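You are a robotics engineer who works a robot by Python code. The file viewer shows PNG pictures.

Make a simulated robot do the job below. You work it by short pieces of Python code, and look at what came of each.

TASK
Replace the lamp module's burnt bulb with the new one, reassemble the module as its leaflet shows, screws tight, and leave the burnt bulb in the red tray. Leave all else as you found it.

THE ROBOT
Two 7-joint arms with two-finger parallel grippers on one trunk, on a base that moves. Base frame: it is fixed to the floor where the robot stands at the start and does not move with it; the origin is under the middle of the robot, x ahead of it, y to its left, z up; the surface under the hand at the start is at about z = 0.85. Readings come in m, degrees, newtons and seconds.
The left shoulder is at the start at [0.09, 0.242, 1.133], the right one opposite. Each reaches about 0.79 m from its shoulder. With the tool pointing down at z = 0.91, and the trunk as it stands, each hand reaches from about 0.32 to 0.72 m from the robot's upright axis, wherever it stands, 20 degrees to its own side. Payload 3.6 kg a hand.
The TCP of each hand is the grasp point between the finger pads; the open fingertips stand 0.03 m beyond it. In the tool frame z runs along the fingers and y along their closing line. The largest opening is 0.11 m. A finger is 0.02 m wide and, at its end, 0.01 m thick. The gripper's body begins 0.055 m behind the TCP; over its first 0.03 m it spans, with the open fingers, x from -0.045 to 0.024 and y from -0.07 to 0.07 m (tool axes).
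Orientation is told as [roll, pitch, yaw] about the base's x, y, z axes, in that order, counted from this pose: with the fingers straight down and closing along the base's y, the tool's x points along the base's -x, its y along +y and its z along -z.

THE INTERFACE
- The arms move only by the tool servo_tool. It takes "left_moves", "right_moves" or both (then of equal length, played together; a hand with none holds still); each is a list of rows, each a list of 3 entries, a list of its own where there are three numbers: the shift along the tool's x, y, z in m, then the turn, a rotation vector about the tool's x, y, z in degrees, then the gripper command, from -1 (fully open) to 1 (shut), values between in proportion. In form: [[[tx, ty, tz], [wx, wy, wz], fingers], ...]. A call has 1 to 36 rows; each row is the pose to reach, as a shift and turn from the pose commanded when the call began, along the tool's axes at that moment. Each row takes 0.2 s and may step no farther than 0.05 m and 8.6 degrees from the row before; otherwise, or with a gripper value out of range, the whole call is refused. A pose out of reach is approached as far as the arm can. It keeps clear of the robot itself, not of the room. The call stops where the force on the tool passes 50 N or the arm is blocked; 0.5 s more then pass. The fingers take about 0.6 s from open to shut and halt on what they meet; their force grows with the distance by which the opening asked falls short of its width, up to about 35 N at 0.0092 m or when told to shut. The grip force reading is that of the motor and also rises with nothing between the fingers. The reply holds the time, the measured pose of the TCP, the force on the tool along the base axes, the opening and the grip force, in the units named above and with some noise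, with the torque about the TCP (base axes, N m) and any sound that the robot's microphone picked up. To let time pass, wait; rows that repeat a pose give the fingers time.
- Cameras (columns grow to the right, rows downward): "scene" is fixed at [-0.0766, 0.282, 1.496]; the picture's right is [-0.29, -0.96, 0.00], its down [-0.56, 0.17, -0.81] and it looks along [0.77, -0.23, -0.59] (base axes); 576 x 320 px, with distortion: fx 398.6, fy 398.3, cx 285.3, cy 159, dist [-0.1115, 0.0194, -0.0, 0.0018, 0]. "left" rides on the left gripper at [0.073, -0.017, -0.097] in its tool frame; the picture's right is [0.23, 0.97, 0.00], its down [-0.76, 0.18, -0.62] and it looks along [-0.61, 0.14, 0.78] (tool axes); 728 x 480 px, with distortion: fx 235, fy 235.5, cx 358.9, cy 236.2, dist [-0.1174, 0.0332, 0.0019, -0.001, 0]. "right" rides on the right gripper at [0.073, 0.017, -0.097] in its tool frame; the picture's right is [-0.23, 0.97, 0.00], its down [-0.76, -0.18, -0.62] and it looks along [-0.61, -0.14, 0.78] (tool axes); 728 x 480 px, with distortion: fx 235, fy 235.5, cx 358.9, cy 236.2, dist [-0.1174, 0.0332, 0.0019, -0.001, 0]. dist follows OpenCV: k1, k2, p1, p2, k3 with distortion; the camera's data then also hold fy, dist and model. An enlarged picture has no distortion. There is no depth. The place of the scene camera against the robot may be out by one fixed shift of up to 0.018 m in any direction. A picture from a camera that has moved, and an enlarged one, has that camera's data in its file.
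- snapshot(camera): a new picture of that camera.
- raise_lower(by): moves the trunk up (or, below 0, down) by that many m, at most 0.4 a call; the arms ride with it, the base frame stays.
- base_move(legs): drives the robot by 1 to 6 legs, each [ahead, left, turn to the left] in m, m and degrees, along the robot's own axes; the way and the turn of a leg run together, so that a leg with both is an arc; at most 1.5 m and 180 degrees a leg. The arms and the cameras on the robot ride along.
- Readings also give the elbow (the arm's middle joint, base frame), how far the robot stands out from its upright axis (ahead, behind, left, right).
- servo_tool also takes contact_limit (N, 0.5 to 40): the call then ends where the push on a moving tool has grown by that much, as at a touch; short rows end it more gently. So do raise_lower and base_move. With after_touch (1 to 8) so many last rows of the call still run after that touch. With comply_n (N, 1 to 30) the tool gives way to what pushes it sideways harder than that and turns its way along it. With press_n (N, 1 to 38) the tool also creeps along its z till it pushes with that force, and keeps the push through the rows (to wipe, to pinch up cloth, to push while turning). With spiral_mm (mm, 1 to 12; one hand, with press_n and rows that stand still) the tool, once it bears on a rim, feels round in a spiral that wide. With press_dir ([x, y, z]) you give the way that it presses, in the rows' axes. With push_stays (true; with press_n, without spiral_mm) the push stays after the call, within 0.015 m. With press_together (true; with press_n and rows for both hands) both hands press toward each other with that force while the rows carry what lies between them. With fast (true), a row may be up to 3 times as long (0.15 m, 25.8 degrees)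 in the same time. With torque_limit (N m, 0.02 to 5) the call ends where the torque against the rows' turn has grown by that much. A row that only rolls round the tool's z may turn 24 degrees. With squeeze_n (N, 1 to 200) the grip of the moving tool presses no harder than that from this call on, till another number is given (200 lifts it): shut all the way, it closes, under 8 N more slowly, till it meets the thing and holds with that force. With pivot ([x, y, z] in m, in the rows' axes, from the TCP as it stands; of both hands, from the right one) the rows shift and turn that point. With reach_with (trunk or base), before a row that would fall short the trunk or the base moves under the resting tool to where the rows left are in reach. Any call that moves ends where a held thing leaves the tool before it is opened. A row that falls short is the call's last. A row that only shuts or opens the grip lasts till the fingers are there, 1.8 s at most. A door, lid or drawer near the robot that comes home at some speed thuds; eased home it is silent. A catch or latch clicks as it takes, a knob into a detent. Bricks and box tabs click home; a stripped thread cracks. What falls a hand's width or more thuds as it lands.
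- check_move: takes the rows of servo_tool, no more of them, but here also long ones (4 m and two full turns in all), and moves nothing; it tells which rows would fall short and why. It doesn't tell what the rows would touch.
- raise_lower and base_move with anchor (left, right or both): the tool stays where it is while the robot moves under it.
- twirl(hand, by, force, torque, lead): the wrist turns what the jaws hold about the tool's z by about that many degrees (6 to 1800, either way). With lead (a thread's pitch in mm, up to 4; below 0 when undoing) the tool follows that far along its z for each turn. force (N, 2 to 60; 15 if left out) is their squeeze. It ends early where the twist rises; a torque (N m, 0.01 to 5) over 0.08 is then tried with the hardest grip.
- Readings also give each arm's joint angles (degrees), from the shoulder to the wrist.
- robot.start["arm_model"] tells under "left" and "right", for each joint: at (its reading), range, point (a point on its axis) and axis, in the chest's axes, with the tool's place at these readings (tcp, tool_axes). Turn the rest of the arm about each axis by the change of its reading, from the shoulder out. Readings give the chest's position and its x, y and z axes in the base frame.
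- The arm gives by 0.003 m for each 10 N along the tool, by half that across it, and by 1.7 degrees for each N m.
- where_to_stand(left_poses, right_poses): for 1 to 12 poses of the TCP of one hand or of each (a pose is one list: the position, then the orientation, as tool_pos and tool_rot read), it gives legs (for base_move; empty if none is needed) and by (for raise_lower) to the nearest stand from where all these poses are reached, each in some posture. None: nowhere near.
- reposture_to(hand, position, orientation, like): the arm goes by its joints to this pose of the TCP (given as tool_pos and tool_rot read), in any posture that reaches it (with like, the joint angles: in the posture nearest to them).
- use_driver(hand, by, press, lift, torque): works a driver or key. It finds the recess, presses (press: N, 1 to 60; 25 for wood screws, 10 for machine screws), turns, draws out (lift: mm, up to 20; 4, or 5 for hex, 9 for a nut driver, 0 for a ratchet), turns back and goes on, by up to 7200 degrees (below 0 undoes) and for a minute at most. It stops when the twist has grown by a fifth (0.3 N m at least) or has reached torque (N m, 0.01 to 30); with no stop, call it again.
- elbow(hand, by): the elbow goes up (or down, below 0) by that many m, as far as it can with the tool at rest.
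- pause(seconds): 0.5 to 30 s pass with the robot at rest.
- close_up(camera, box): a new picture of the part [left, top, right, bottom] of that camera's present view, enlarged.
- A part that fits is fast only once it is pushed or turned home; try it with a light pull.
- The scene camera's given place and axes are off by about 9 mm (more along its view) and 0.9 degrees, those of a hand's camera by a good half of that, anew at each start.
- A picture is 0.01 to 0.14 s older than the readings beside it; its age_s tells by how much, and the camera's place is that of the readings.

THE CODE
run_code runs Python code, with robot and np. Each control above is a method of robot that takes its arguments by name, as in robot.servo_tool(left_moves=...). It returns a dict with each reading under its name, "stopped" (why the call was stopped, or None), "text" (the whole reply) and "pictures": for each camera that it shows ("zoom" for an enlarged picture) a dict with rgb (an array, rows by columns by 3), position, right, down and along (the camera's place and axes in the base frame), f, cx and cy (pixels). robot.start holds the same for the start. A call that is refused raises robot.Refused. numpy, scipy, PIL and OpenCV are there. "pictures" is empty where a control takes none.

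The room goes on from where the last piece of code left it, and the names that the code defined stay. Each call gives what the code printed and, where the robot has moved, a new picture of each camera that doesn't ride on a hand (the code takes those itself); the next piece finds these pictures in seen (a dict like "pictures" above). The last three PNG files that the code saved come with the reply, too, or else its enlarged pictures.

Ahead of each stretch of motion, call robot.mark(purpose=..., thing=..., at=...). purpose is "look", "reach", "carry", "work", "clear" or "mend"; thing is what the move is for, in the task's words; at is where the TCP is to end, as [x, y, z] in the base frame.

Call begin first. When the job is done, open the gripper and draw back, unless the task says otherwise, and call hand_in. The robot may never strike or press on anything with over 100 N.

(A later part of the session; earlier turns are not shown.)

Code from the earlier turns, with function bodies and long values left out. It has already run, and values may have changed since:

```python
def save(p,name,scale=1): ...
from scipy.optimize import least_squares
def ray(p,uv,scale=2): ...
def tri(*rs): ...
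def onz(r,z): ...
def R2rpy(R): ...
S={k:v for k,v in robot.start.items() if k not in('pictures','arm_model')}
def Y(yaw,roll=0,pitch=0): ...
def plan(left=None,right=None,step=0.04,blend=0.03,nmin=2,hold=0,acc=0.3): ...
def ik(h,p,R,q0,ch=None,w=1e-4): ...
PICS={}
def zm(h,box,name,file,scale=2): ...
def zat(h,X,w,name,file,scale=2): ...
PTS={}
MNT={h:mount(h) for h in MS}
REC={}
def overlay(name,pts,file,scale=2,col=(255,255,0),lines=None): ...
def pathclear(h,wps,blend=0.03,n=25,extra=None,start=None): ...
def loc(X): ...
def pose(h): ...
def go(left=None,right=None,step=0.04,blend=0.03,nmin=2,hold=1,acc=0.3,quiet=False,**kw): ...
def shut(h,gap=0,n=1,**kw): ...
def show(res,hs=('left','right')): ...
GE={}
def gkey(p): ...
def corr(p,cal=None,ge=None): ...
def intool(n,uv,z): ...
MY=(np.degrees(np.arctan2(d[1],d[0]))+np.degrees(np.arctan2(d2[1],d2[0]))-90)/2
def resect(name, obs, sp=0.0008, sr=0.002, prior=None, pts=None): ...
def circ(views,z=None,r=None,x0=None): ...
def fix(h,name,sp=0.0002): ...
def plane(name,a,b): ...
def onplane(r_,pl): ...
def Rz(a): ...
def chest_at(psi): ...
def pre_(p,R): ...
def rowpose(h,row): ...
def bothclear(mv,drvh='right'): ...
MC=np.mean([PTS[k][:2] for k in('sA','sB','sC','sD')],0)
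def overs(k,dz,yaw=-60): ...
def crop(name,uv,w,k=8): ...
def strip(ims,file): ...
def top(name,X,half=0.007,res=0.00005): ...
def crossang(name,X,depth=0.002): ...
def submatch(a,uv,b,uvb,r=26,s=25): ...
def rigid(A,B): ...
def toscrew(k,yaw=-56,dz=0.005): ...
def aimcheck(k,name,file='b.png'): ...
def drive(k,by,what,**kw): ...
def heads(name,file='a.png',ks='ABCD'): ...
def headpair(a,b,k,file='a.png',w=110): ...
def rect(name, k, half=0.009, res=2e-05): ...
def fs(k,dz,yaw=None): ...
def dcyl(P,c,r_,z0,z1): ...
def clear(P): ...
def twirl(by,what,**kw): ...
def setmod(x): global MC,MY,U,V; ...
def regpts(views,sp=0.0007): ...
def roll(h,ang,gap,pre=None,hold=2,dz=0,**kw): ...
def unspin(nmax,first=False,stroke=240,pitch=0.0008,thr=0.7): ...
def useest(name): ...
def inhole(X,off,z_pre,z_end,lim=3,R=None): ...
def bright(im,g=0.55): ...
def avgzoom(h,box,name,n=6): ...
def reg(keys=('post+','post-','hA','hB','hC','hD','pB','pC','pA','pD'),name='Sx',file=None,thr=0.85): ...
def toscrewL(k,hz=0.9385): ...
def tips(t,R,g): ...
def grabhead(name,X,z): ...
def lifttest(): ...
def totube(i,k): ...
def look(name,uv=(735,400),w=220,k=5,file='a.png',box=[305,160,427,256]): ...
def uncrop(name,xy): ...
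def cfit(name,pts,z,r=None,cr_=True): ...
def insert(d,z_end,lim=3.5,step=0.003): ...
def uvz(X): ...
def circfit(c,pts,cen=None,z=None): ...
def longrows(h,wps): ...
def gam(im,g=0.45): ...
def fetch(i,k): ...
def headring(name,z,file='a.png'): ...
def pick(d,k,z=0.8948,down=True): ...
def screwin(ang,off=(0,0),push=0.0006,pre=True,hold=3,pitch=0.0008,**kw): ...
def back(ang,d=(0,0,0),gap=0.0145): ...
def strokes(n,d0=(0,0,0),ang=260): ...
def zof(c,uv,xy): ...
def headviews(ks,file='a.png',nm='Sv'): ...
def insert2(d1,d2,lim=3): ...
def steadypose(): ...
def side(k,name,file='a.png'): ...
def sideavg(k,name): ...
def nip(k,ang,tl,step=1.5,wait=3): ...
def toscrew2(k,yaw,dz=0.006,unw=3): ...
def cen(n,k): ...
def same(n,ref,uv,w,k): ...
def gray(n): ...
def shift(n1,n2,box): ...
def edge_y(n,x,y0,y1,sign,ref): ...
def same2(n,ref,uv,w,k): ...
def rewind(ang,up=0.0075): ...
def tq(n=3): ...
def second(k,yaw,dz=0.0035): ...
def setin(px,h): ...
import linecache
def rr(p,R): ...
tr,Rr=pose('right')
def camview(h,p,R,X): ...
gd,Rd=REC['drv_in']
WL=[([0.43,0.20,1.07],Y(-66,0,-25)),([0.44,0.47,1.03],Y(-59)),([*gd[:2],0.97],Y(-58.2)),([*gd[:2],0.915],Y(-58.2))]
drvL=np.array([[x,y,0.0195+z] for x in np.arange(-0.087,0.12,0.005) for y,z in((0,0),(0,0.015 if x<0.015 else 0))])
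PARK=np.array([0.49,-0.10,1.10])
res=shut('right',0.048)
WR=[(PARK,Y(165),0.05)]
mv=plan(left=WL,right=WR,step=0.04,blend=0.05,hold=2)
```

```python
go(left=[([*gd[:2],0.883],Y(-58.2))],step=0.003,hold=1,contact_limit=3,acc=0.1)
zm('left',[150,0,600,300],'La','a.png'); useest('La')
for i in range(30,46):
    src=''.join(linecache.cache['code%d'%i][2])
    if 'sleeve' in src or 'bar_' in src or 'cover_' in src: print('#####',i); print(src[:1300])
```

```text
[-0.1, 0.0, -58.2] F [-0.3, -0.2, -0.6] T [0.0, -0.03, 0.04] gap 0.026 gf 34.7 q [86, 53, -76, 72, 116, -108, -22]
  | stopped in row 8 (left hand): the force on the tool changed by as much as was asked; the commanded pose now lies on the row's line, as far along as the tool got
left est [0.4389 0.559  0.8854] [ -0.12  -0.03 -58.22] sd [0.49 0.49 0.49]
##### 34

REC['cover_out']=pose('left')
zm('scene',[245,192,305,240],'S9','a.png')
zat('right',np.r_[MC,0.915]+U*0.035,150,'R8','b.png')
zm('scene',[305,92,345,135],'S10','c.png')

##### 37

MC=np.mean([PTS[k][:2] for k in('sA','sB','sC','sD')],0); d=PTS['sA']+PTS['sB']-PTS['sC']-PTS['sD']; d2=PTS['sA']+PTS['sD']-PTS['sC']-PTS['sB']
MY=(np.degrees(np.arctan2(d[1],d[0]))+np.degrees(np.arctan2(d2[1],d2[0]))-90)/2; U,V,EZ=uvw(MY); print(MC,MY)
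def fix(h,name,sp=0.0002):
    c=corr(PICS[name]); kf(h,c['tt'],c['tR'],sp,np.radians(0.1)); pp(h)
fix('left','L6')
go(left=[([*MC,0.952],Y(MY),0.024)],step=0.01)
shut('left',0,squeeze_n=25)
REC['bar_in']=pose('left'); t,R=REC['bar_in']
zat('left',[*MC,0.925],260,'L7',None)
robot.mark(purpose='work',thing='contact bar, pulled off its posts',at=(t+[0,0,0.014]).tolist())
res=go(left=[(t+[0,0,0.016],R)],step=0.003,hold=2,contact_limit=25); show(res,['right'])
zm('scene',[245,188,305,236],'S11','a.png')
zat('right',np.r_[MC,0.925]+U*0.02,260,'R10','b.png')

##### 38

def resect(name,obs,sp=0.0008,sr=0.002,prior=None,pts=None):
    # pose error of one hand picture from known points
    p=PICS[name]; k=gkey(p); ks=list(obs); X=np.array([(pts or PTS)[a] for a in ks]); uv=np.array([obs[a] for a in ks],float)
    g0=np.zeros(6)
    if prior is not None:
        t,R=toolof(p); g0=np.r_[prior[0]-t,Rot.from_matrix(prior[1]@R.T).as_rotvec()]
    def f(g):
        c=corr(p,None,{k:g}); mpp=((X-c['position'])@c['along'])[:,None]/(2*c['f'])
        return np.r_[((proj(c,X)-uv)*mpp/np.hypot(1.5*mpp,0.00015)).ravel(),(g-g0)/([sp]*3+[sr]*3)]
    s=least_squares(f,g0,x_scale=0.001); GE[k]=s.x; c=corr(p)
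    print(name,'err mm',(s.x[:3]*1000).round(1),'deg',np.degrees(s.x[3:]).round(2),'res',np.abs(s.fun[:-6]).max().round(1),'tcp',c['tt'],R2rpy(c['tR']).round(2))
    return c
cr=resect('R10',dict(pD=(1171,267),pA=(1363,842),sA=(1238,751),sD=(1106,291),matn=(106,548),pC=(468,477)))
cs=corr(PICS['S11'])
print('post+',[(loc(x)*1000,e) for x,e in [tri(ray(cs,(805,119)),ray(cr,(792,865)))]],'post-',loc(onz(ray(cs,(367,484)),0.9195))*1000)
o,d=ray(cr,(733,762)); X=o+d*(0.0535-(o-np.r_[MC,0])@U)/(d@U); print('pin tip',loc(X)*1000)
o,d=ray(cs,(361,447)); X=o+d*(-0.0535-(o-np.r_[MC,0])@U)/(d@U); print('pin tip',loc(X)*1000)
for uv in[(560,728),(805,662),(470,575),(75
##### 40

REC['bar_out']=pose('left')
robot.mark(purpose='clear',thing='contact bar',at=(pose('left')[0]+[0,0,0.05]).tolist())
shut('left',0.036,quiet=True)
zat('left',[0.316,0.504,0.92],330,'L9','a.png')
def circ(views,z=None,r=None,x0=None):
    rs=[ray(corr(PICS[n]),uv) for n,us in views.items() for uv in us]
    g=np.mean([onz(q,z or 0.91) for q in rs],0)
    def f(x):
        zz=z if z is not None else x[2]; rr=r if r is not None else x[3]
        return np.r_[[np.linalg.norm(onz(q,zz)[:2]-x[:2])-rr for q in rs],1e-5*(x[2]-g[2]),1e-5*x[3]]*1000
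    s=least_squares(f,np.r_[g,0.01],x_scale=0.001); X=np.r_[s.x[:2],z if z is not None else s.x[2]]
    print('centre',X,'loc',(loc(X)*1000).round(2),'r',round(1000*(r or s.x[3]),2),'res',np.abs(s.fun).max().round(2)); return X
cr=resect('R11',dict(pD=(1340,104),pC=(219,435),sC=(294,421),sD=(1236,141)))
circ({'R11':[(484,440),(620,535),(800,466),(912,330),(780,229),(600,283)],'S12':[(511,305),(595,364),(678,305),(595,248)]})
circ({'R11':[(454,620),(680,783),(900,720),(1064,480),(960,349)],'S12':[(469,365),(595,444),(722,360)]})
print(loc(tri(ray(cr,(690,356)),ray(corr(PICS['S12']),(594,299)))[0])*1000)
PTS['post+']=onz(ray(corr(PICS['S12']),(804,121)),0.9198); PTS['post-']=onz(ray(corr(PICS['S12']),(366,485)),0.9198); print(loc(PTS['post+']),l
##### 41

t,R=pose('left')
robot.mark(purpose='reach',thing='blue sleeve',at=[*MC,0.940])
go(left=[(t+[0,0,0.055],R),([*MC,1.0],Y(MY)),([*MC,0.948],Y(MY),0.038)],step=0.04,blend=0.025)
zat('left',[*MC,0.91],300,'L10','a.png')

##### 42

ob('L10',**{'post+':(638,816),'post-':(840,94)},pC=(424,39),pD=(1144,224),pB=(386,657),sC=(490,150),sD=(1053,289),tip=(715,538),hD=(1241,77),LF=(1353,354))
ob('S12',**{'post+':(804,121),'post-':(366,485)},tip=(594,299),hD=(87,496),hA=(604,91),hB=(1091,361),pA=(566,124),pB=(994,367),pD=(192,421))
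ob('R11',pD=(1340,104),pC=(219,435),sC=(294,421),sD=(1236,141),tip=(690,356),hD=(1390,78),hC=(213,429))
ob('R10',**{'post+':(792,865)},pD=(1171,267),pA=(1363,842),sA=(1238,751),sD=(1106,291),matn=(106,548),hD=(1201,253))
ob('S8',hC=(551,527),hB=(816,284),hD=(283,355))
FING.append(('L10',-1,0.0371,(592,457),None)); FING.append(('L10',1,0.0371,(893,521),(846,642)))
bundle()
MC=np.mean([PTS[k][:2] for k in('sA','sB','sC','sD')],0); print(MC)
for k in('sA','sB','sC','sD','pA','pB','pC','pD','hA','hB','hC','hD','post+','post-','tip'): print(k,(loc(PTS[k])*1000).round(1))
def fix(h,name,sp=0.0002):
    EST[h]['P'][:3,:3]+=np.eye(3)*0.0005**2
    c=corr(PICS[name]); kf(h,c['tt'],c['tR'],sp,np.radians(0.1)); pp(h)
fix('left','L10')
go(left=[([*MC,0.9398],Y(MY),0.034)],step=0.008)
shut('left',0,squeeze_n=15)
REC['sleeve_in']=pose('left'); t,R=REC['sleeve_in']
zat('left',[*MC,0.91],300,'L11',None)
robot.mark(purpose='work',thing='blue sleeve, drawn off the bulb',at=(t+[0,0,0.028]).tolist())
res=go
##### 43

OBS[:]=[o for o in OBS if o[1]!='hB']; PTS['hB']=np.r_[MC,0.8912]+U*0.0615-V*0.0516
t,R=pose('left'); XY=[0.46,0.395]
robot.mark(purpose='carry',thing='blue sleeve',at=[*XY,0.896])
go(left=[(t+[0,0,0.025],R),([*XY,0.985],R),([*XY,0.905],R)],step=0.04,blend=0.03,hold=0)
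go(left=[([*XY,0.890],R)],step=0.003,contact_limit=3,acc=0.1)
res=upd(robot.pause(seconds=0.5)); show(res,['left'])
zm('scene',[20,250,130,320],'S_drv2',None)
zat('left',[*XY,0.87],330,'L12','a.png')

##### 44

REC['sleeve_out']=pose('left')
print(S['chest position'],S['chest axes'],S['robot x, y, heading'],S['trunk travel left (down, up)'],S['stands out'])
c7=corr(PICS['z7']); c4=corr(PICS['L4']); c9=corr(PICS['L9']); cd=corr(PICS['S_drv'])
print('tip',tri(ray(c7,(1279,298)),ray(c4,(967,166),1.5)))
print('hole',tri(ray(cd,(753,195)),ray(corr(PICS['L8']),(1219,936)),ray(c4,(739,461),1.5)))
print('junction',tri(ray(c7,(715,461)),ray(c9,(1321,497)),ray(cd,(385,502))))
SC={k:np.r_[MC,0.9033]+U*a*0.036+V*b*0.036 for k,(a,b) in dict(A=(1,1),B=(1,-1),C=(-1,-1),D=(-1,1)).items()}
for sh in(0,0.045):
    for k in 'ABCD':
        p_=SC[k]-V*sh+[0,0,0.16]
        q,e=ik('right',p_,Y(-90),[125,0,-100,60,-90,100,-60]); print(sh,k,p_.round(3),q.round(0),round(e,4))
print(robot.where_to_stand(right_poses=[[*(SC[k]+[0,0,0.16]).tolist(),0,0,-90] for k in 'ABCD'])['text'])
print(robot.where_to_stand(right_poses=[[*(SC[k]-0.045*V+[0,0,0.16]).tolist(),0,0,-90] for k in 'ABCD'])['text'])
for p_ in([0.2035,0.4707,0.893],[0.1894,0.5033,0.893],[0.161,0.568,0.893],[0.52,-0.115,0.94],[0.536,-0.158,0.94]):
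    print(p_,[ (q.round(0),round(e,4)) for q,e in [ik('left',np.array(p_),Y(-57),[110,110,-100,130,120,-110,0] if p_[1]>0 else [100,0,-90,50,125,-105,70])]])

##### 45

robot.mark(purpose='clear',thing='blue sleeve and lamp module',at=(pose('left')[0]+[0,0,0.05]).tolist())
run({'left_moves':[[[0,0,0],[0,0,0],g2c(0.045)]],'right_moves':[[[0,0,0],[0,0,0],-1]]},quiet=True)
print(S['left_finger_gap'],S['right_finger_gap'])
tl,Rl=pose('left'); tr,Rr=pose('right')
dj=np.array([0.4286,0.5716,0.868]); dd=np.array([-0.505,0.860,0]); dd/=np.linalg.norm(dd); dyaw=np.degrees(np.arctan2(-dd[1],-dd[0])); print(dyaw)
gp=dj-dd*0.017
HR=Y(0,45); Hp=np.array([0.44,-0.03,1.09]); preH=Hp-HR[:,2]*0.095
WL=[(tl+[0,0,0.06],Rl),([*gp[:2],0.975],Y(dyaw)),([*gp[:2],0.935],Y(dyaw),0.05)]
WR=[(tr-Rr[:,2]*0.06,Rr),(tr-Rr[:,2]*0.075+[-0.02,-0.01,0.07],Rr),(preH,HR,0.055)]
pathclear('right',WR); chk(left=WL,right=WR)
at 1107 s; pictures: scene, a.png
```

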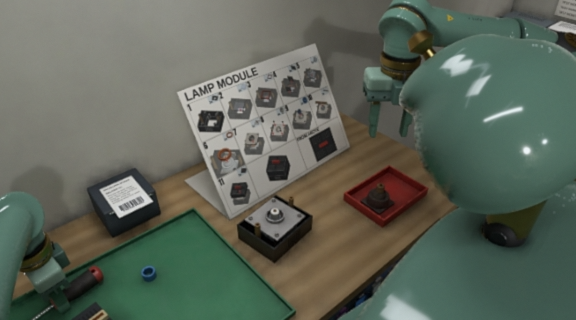

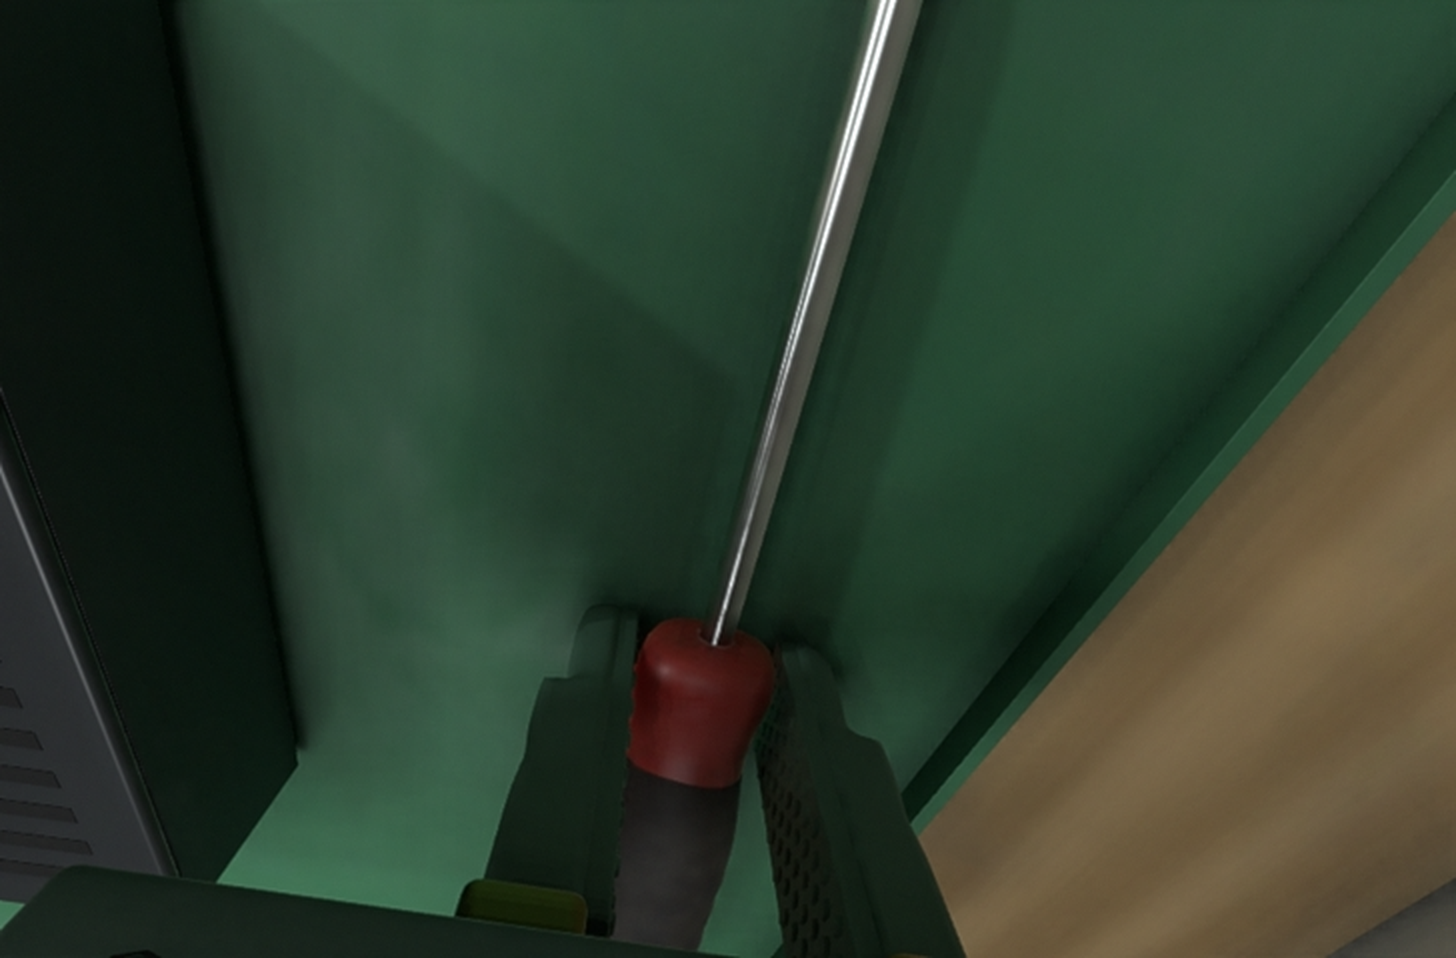

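```python
t,R=pose('left'); gs,Rs_=REC['sleeve_out']
robot.mark(purpose='clear',thing='screwdriver',at=(t+[0,0,0.05]).tolist())
shut('left',0.046,quiet=True); print(S['left_finger_gap'])
robot.mark(purpose='reach',thing='blue sleeve',at=gs.tolist())
go(left=[(t+[0,0,0.055],R),([*gs[:2],0.95],Y(-57.5)),([*gs[:2],0.908],Y(-57.5),0.04)],step=0.04,blend=0.025,hold=2)
zm('left',[182,100,546,340],'La','a.png'); useest('La')
th=np.linspace(0,6.3,50)
overlay('La',[np.r_[gs[:2],0.871]],'a.png',lines=[[np.r_[gs[:2]+0.013*np.array([np.cos(a),np.sin(a)]),0.871] for a in th]])
save(PICS['L12'],'b.png',2)
```

```text
0.0468
t 1110.1 stopped: None
left pos [0.4627, 0.3975, 0.9074] rot [0.1, -0.2, -57.6] F [0.15, 0.43, 0.11] T [0.02, 0.01, 0.04] gap 0.0402 gf 0.1 q [91, 44, -81, 90, 119, -112, 8]
  innov mm [ 0.6  2.7 -0.6] [ 0.1 -0.3  0.4] deg [-0.12 -0.19 -0.1 ]
left est [0.4624 0.396  0.9079] [  0.07  -0.15 -57.56] sd [0.41 0.4  0.41]
at 1110 s; pictures: scene, a.png, b.png
```

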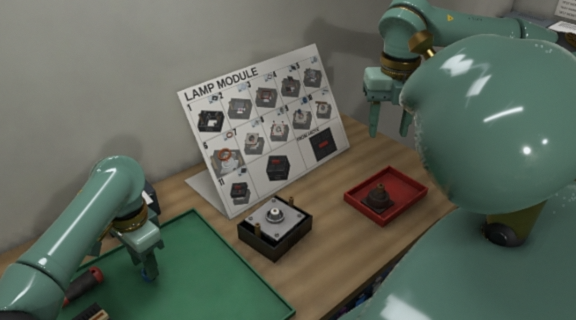

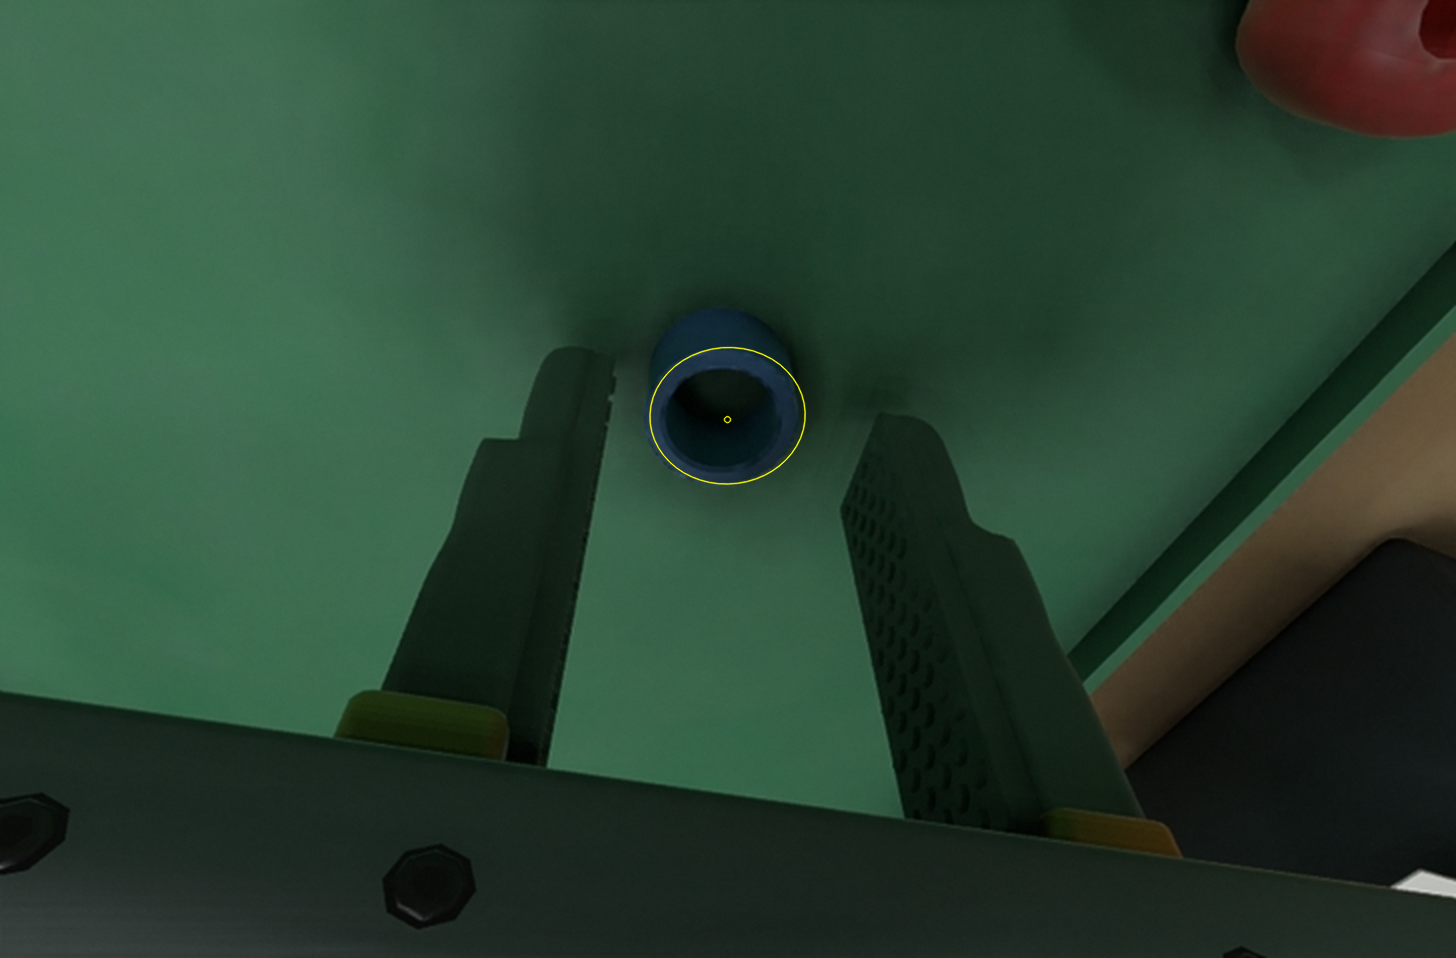

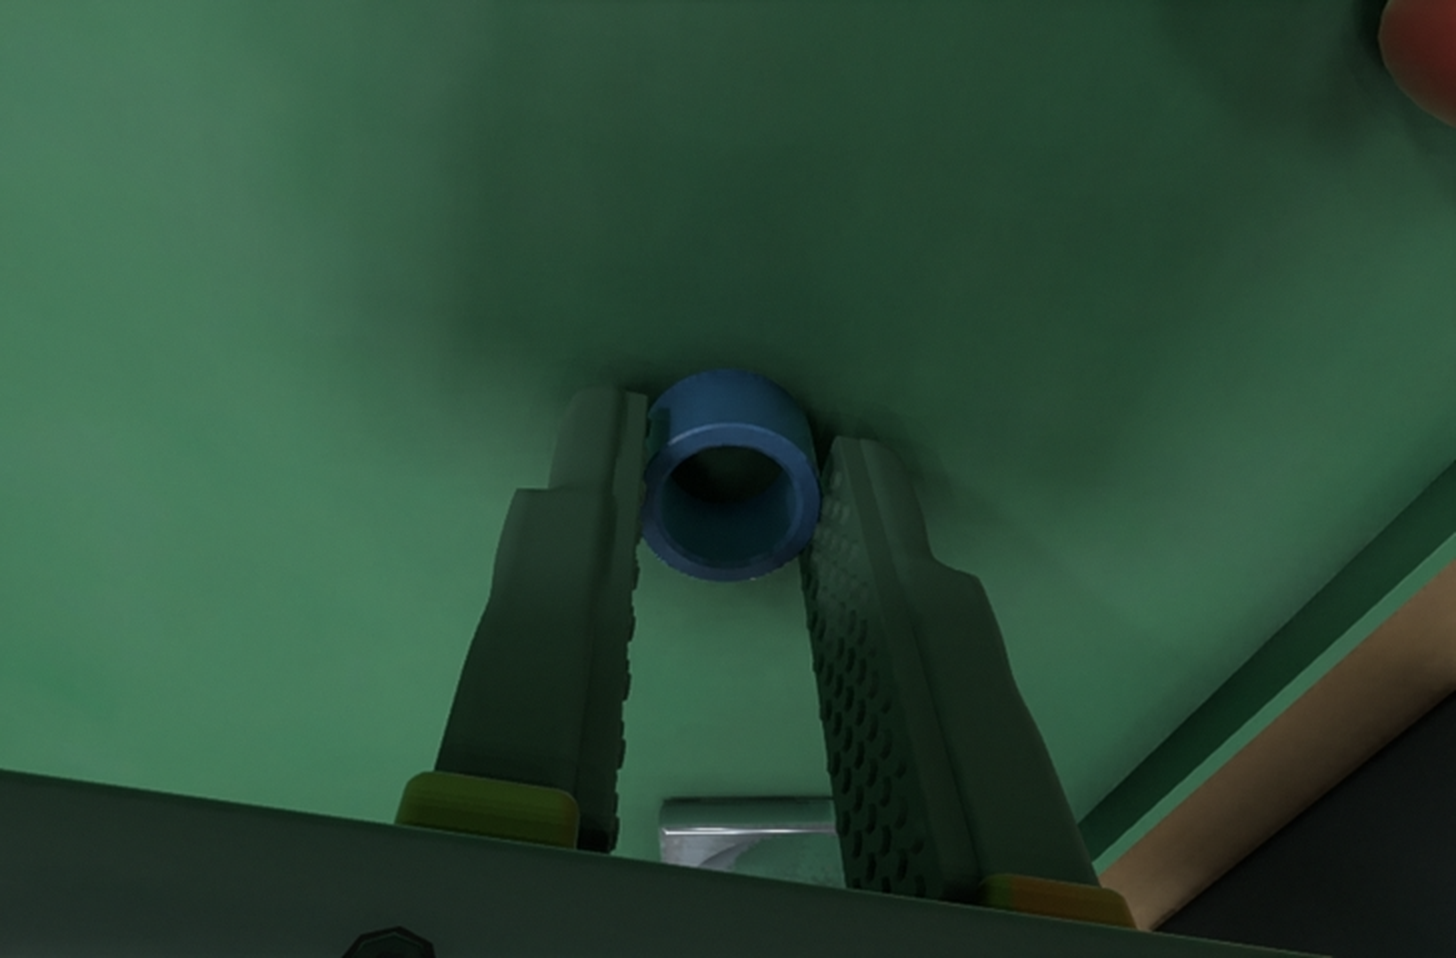

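```python
X=onz(ray(corr(PICS['La']),(723,418)),0.871); print(X)
go(left=[([*X[:2],0.8923],Y(-57.5),0.034)],step=0.008)
shut('left',0,squeeze_n=15)
REC['sleeve_pick']=pose('left')
zm('left',[182,100,546,340],'La','a.png'); useest('La')
reg(keys=('post+','post-','hA','hB','hC','hD','pA','pB','pC','pD'),file='b.png'); print(MC,MY)
zat('right',np.r_[MC,0.90],140,'Ra','c.png')
```

```text
[0.4615 0.3944 0.871 ]
t 1111.5 stopped: None
left pos [0.4624, 0.3943, 0.8921] rot [0.0, -0.1, -57.6] F [-0.6, 0.1, 0.2] T [0.01, 0.04, -0.01] gap 0.0342 gf 0.0 q [89, 44, -81, 90, 117, -110, 7]
  innov mm [ 0.9 -0.1 -0.2] [ 0.3 -0.8 -0.7] deg [-0.08 -0.05 -0.1 ]
left est [0.4618 0.3942 0.8921] [ -0.02  -0.05 -57.52] sd [0.32 0.32 0.32]
t 1112.5 stopped: None
left pos [0.4622, 0.3943, 0.8926] rot [-0.1, -0.1, -57.6] F [-0.36, -0.12, 0.46] T [-0.02, 0.01, -0.01] gap 0.0253 gf 13.6 q [89, 44, -81, 90, 117, -110, 7]
left est [0.4618 0.3942 0.8921] [ -0.02  -0.05 -57.52] sd [0.32 0.32 0.32]
module shift mm [0.95 2.75] turn -0.83 ['post+', 'post-', 'hA', 'hB', 'hC', 'hD', 'pA', 'pB', 'pC', 'pD'] res 0.26
[0.5046 0.1272] -57.70294148936547
at 1113 s; pictures: scene, a.png, b.png, c.png
```

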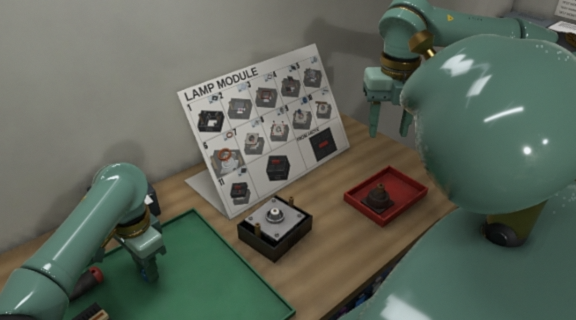

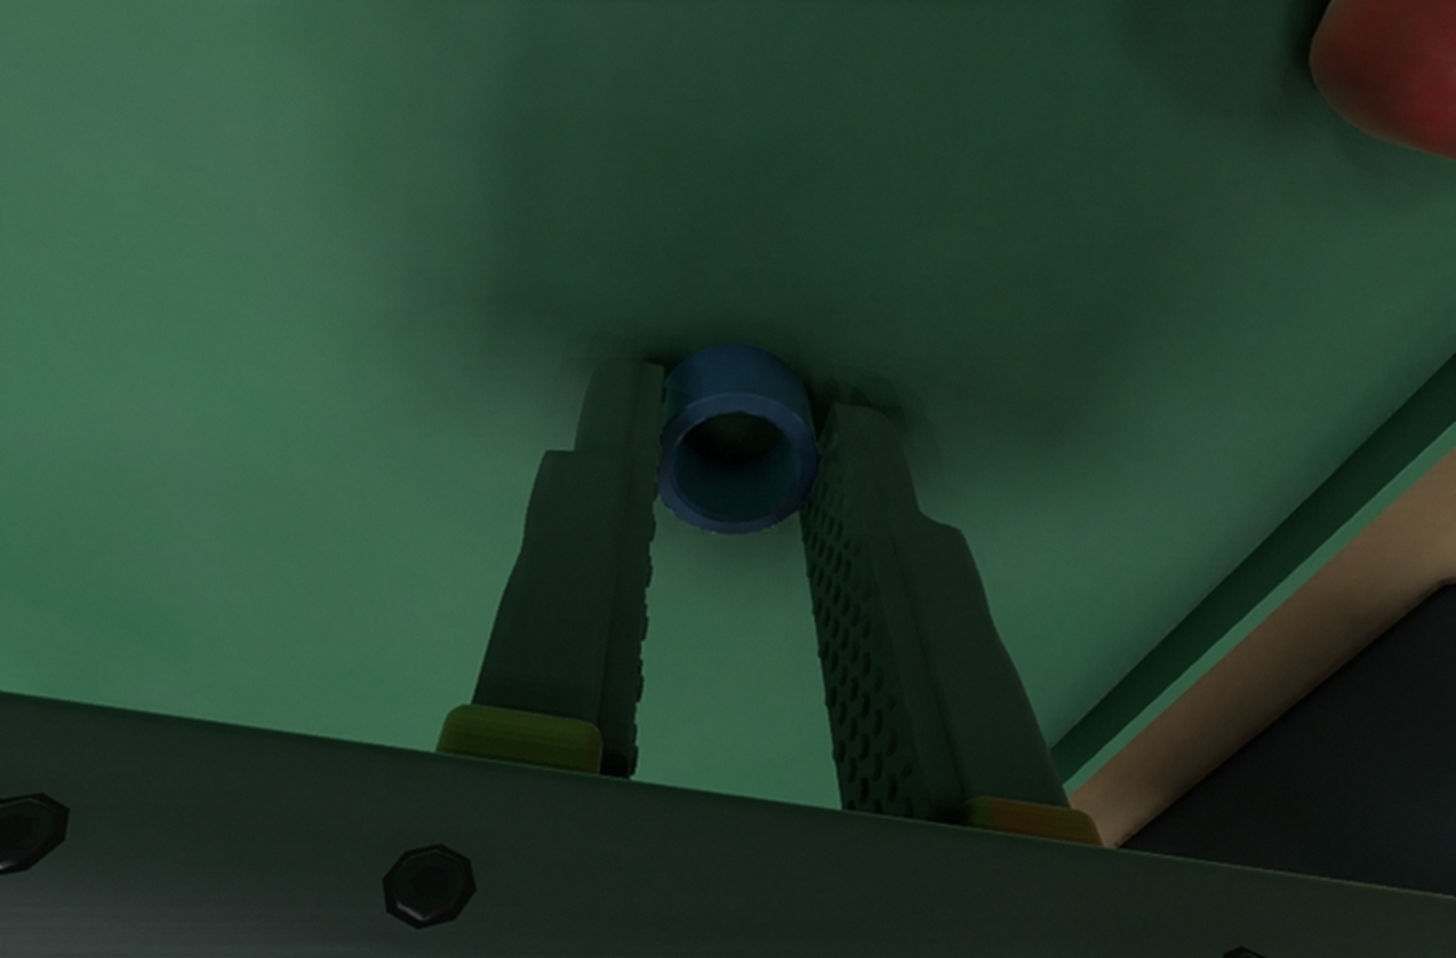

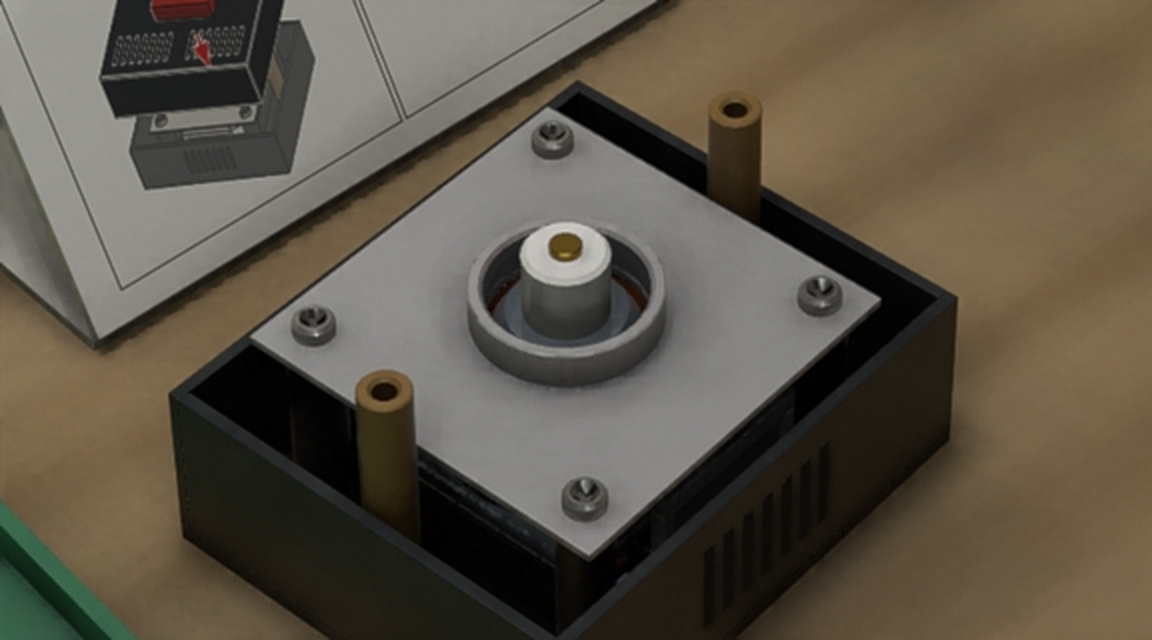

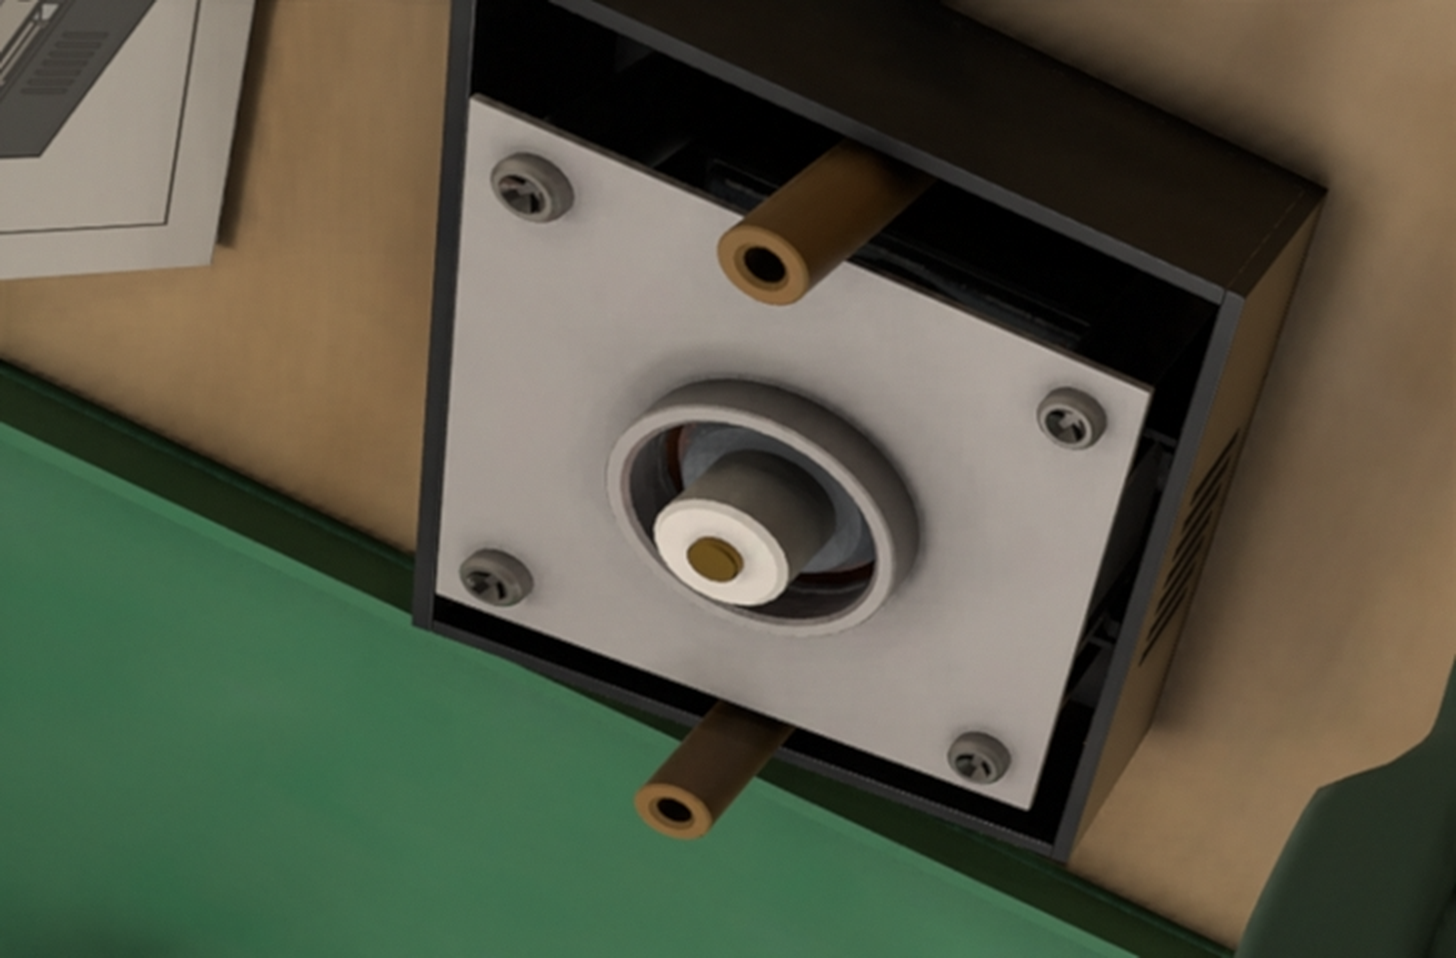

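```python
c=corr(PICS['La']); zt=pose('left')[0][2]-0.871
ptsS=[(659,478),(690,522),(735,533),(790,513),(816,455),(790,408),(735,392),(683,413)]
Q=np.array([intool('La',p,zt)[:2] for p in ptsS]); s=least_squares(lambda x:np.linalg.norm(Q-x[:2],axis=1)-x[2],[0,0,13]); print('sleeve in tool',s.x,s.fun.round(1)); SL=s.x[:2]/1000
Q=np.array([intool('La',p,zt)[:2] for p in [(675,468),(735,520),(797,462),(735,412)]]); print('inner',np.linalg.norm(Q-s.x[:2],axis=1))
cs=corr(PICS['Sx']); Xn=onz(ray(cs,(565,243)),PTS['tip'][2]); print('tip',Xn,loc(Xn)*1000,PTS['tip'])
useest('Ra'); cr=resect('Ra',{'post+':(764,262),'post-':(674,808),'pA':(471,93),'pB':(1152,392),'pC':(1030,810),'pD':(436,595)},prior=pose('right'))
X2,e=tri(ray(cs,(565,243)),ray(cr,(712,560))); print(X2,loc(X2)*1000,e)
circfit(cr,[(654,528),(690,497),(755,520),(789,573),(750,605),(690,585)],z=0.917)
t,R=pose('left'); Rh=Y(MY); tgt=np.r_[X2[:2],0.9635]-Rh@np.r_[SL,0]
robot.mark(purpose='carry',thing='blue sleeve, onto the bulb neck',at=[*tgt[:2],0.940])
go(left=[(t+[0,0,0.05],R),([0.475,0.30,0.99],Rh),([*tgt[:2],0.99],Rh),(tgt,Rh)],step=0.04,blend=0.025,hold=2)
zm('left',[182,100,546,340],'Lb','a.png'); useest('Lb')
zat('right',np.r_[MC,0.915],140,'Rb','b.png')
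zm('scene',[255,190,295,225],'Sb','c.png')
```

```text
sleeve in tool [ 0.1349  0.0177 12.4411] [-0.4  0.3  0.2 -0.2 -0.3  0.2  0.3 -0.2]
inner [ 9.404  10.0545  9.2162  9.4831]
tip [0.5053 0.1273 0.9192] [  0.3392   0.5881 919.171 ] [0.5047 0.1272 0.9192]
Ra err mm [ 0.3  2.6 -0.2] deg [-0.08  0.01 -0.03] res 2.8 tcp [ 0.4905 -0.099   1.0999] [  0.03  -0.09 164.77]
[0.5051 0.1273 0.9193] [  0.2102   0.4047 919.3185] [np.float64(0.1), np.float64(0.1)]
c [0.5049 0.1271] r 9.04 z 0.917 res 0.17
t 1115.7 stopped: None
left pos [0.5054, 0.1267, 0.9613] rot [0.0, 0.0, -57.6] F [0.07, -0.02, 0.01] T [-0.05, 0.01, -0.02] gap 0.0253 gf 13.4 q [103, 6, -89, 78, 128, -112, 34]
  innov mm [ 0.3 -0.4 -2.2] [-0.8  1.  -0.7] deg [ 0.  -0.   0.1]
left est [0.5051 0.1272 0.9623] [ -0.01   0.01 -57.63] sd [0.39 0.37 0.39]
at 1116 s; pictures: scene, a.png, b.png, c.png
```

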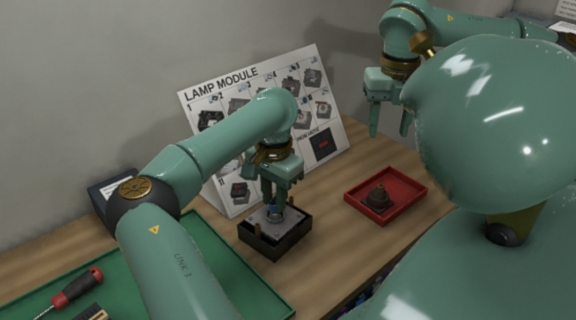

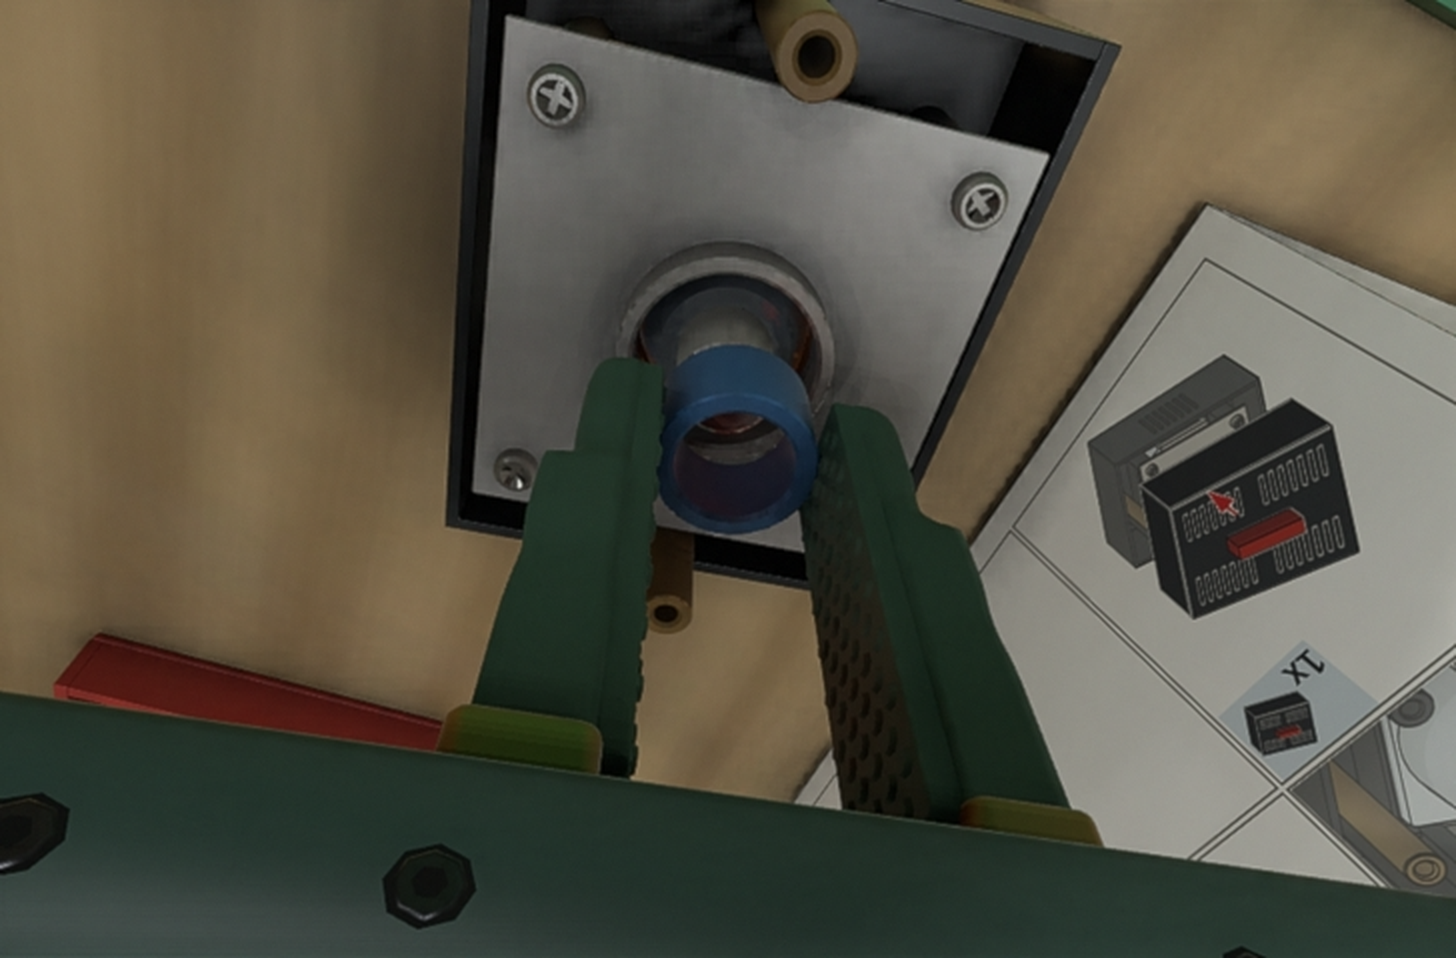

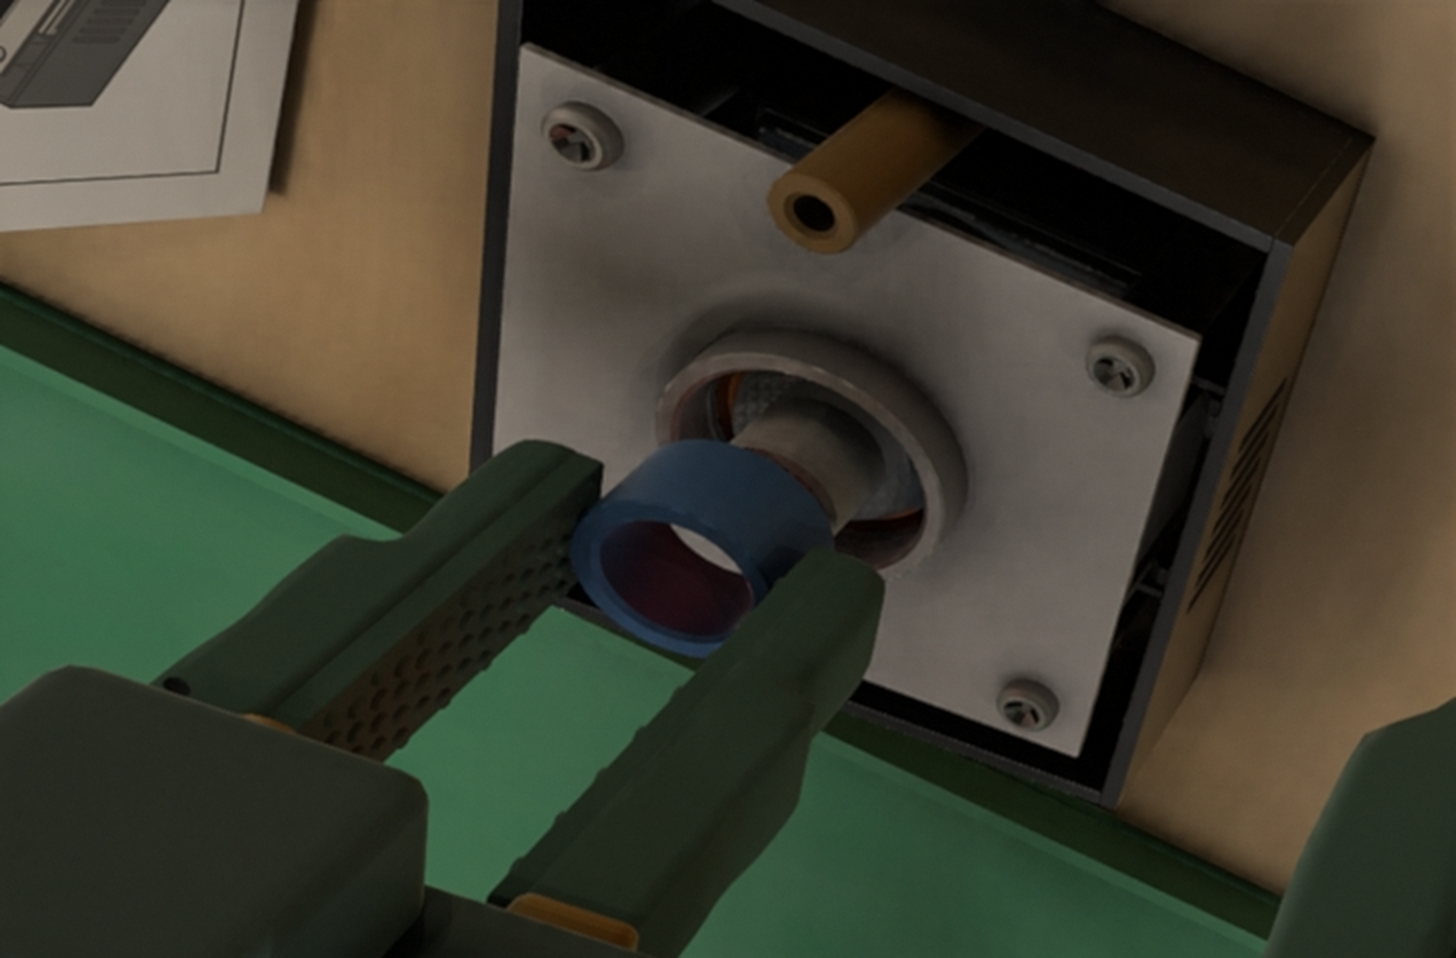

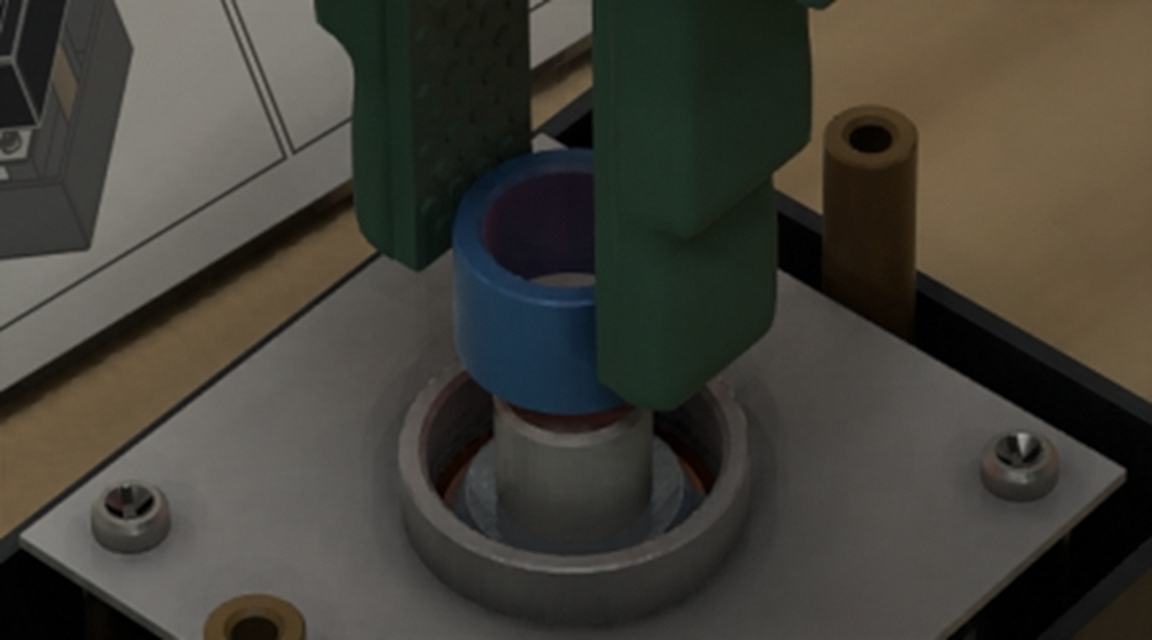

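```python
cl=resect('Lb',{'post-':(816,54),'post+':(666,613),'pC':(506,15),'pD':(1049,153),'pB':(473,492),'sC':(555,100),'sD':(980,204)},prior=pose('left'))
sl=cl['tt']+cl['tR']@np.r_[SL,0.0392]; print('sleeve bottom',sl,'off mm',(sl[:2]-np.array([0.5050,0.1272]))*1000)
th=np.linspace(0,6.3,60); ring=lambda c,r,z:[np.r_[np.array(c[:2])+r*np.array([np.cos(a),np.sin(a)]),z] for a in th]
overlay('Sb',[],'a.png',lines=[ring(sl,0.0127,sl[2]),ring(sl,0.0127,sl[2]+0.018),ring([0.5050,0.1272],0.009,0.9165)])
GE[gkey(PICS['Rb'])]=GE[gkey(PICS['Ra'])]
resect('Rb',{'post+':(814,212),'pA':(522,43),'pB':(1201,339),'pC':(1079,757)},prior=pose('right'))
overlay('Rb',[],'b.png',lines=[ring(sl,0.0127,sl[2]),ring(sl,0.0127,sl[2]+0.018),ring([0.5050,0.1272],0.009,0.9165)])
```

```text
Lb err mm [ 1.6 -0.4  0.9] deg [ 0.05 -0.05 -0.08] res 1.2 tcp [0.5061 0.1276 0.9627] [  0.01   0.01 -57.68]
sleeve bottom [0.506  0.1277 0.9235] off mm [1.0223 0.5288]
Rb err mm [ 0.2  2.4 -0.3] deg [-0.04 -0.04 -0.01] res 1.3 tcp [ 0.4907 -0.0993  1.0996] [ -0.02  -0.07 164.77]
at 1116 s; pictures: a.png, b.png
```

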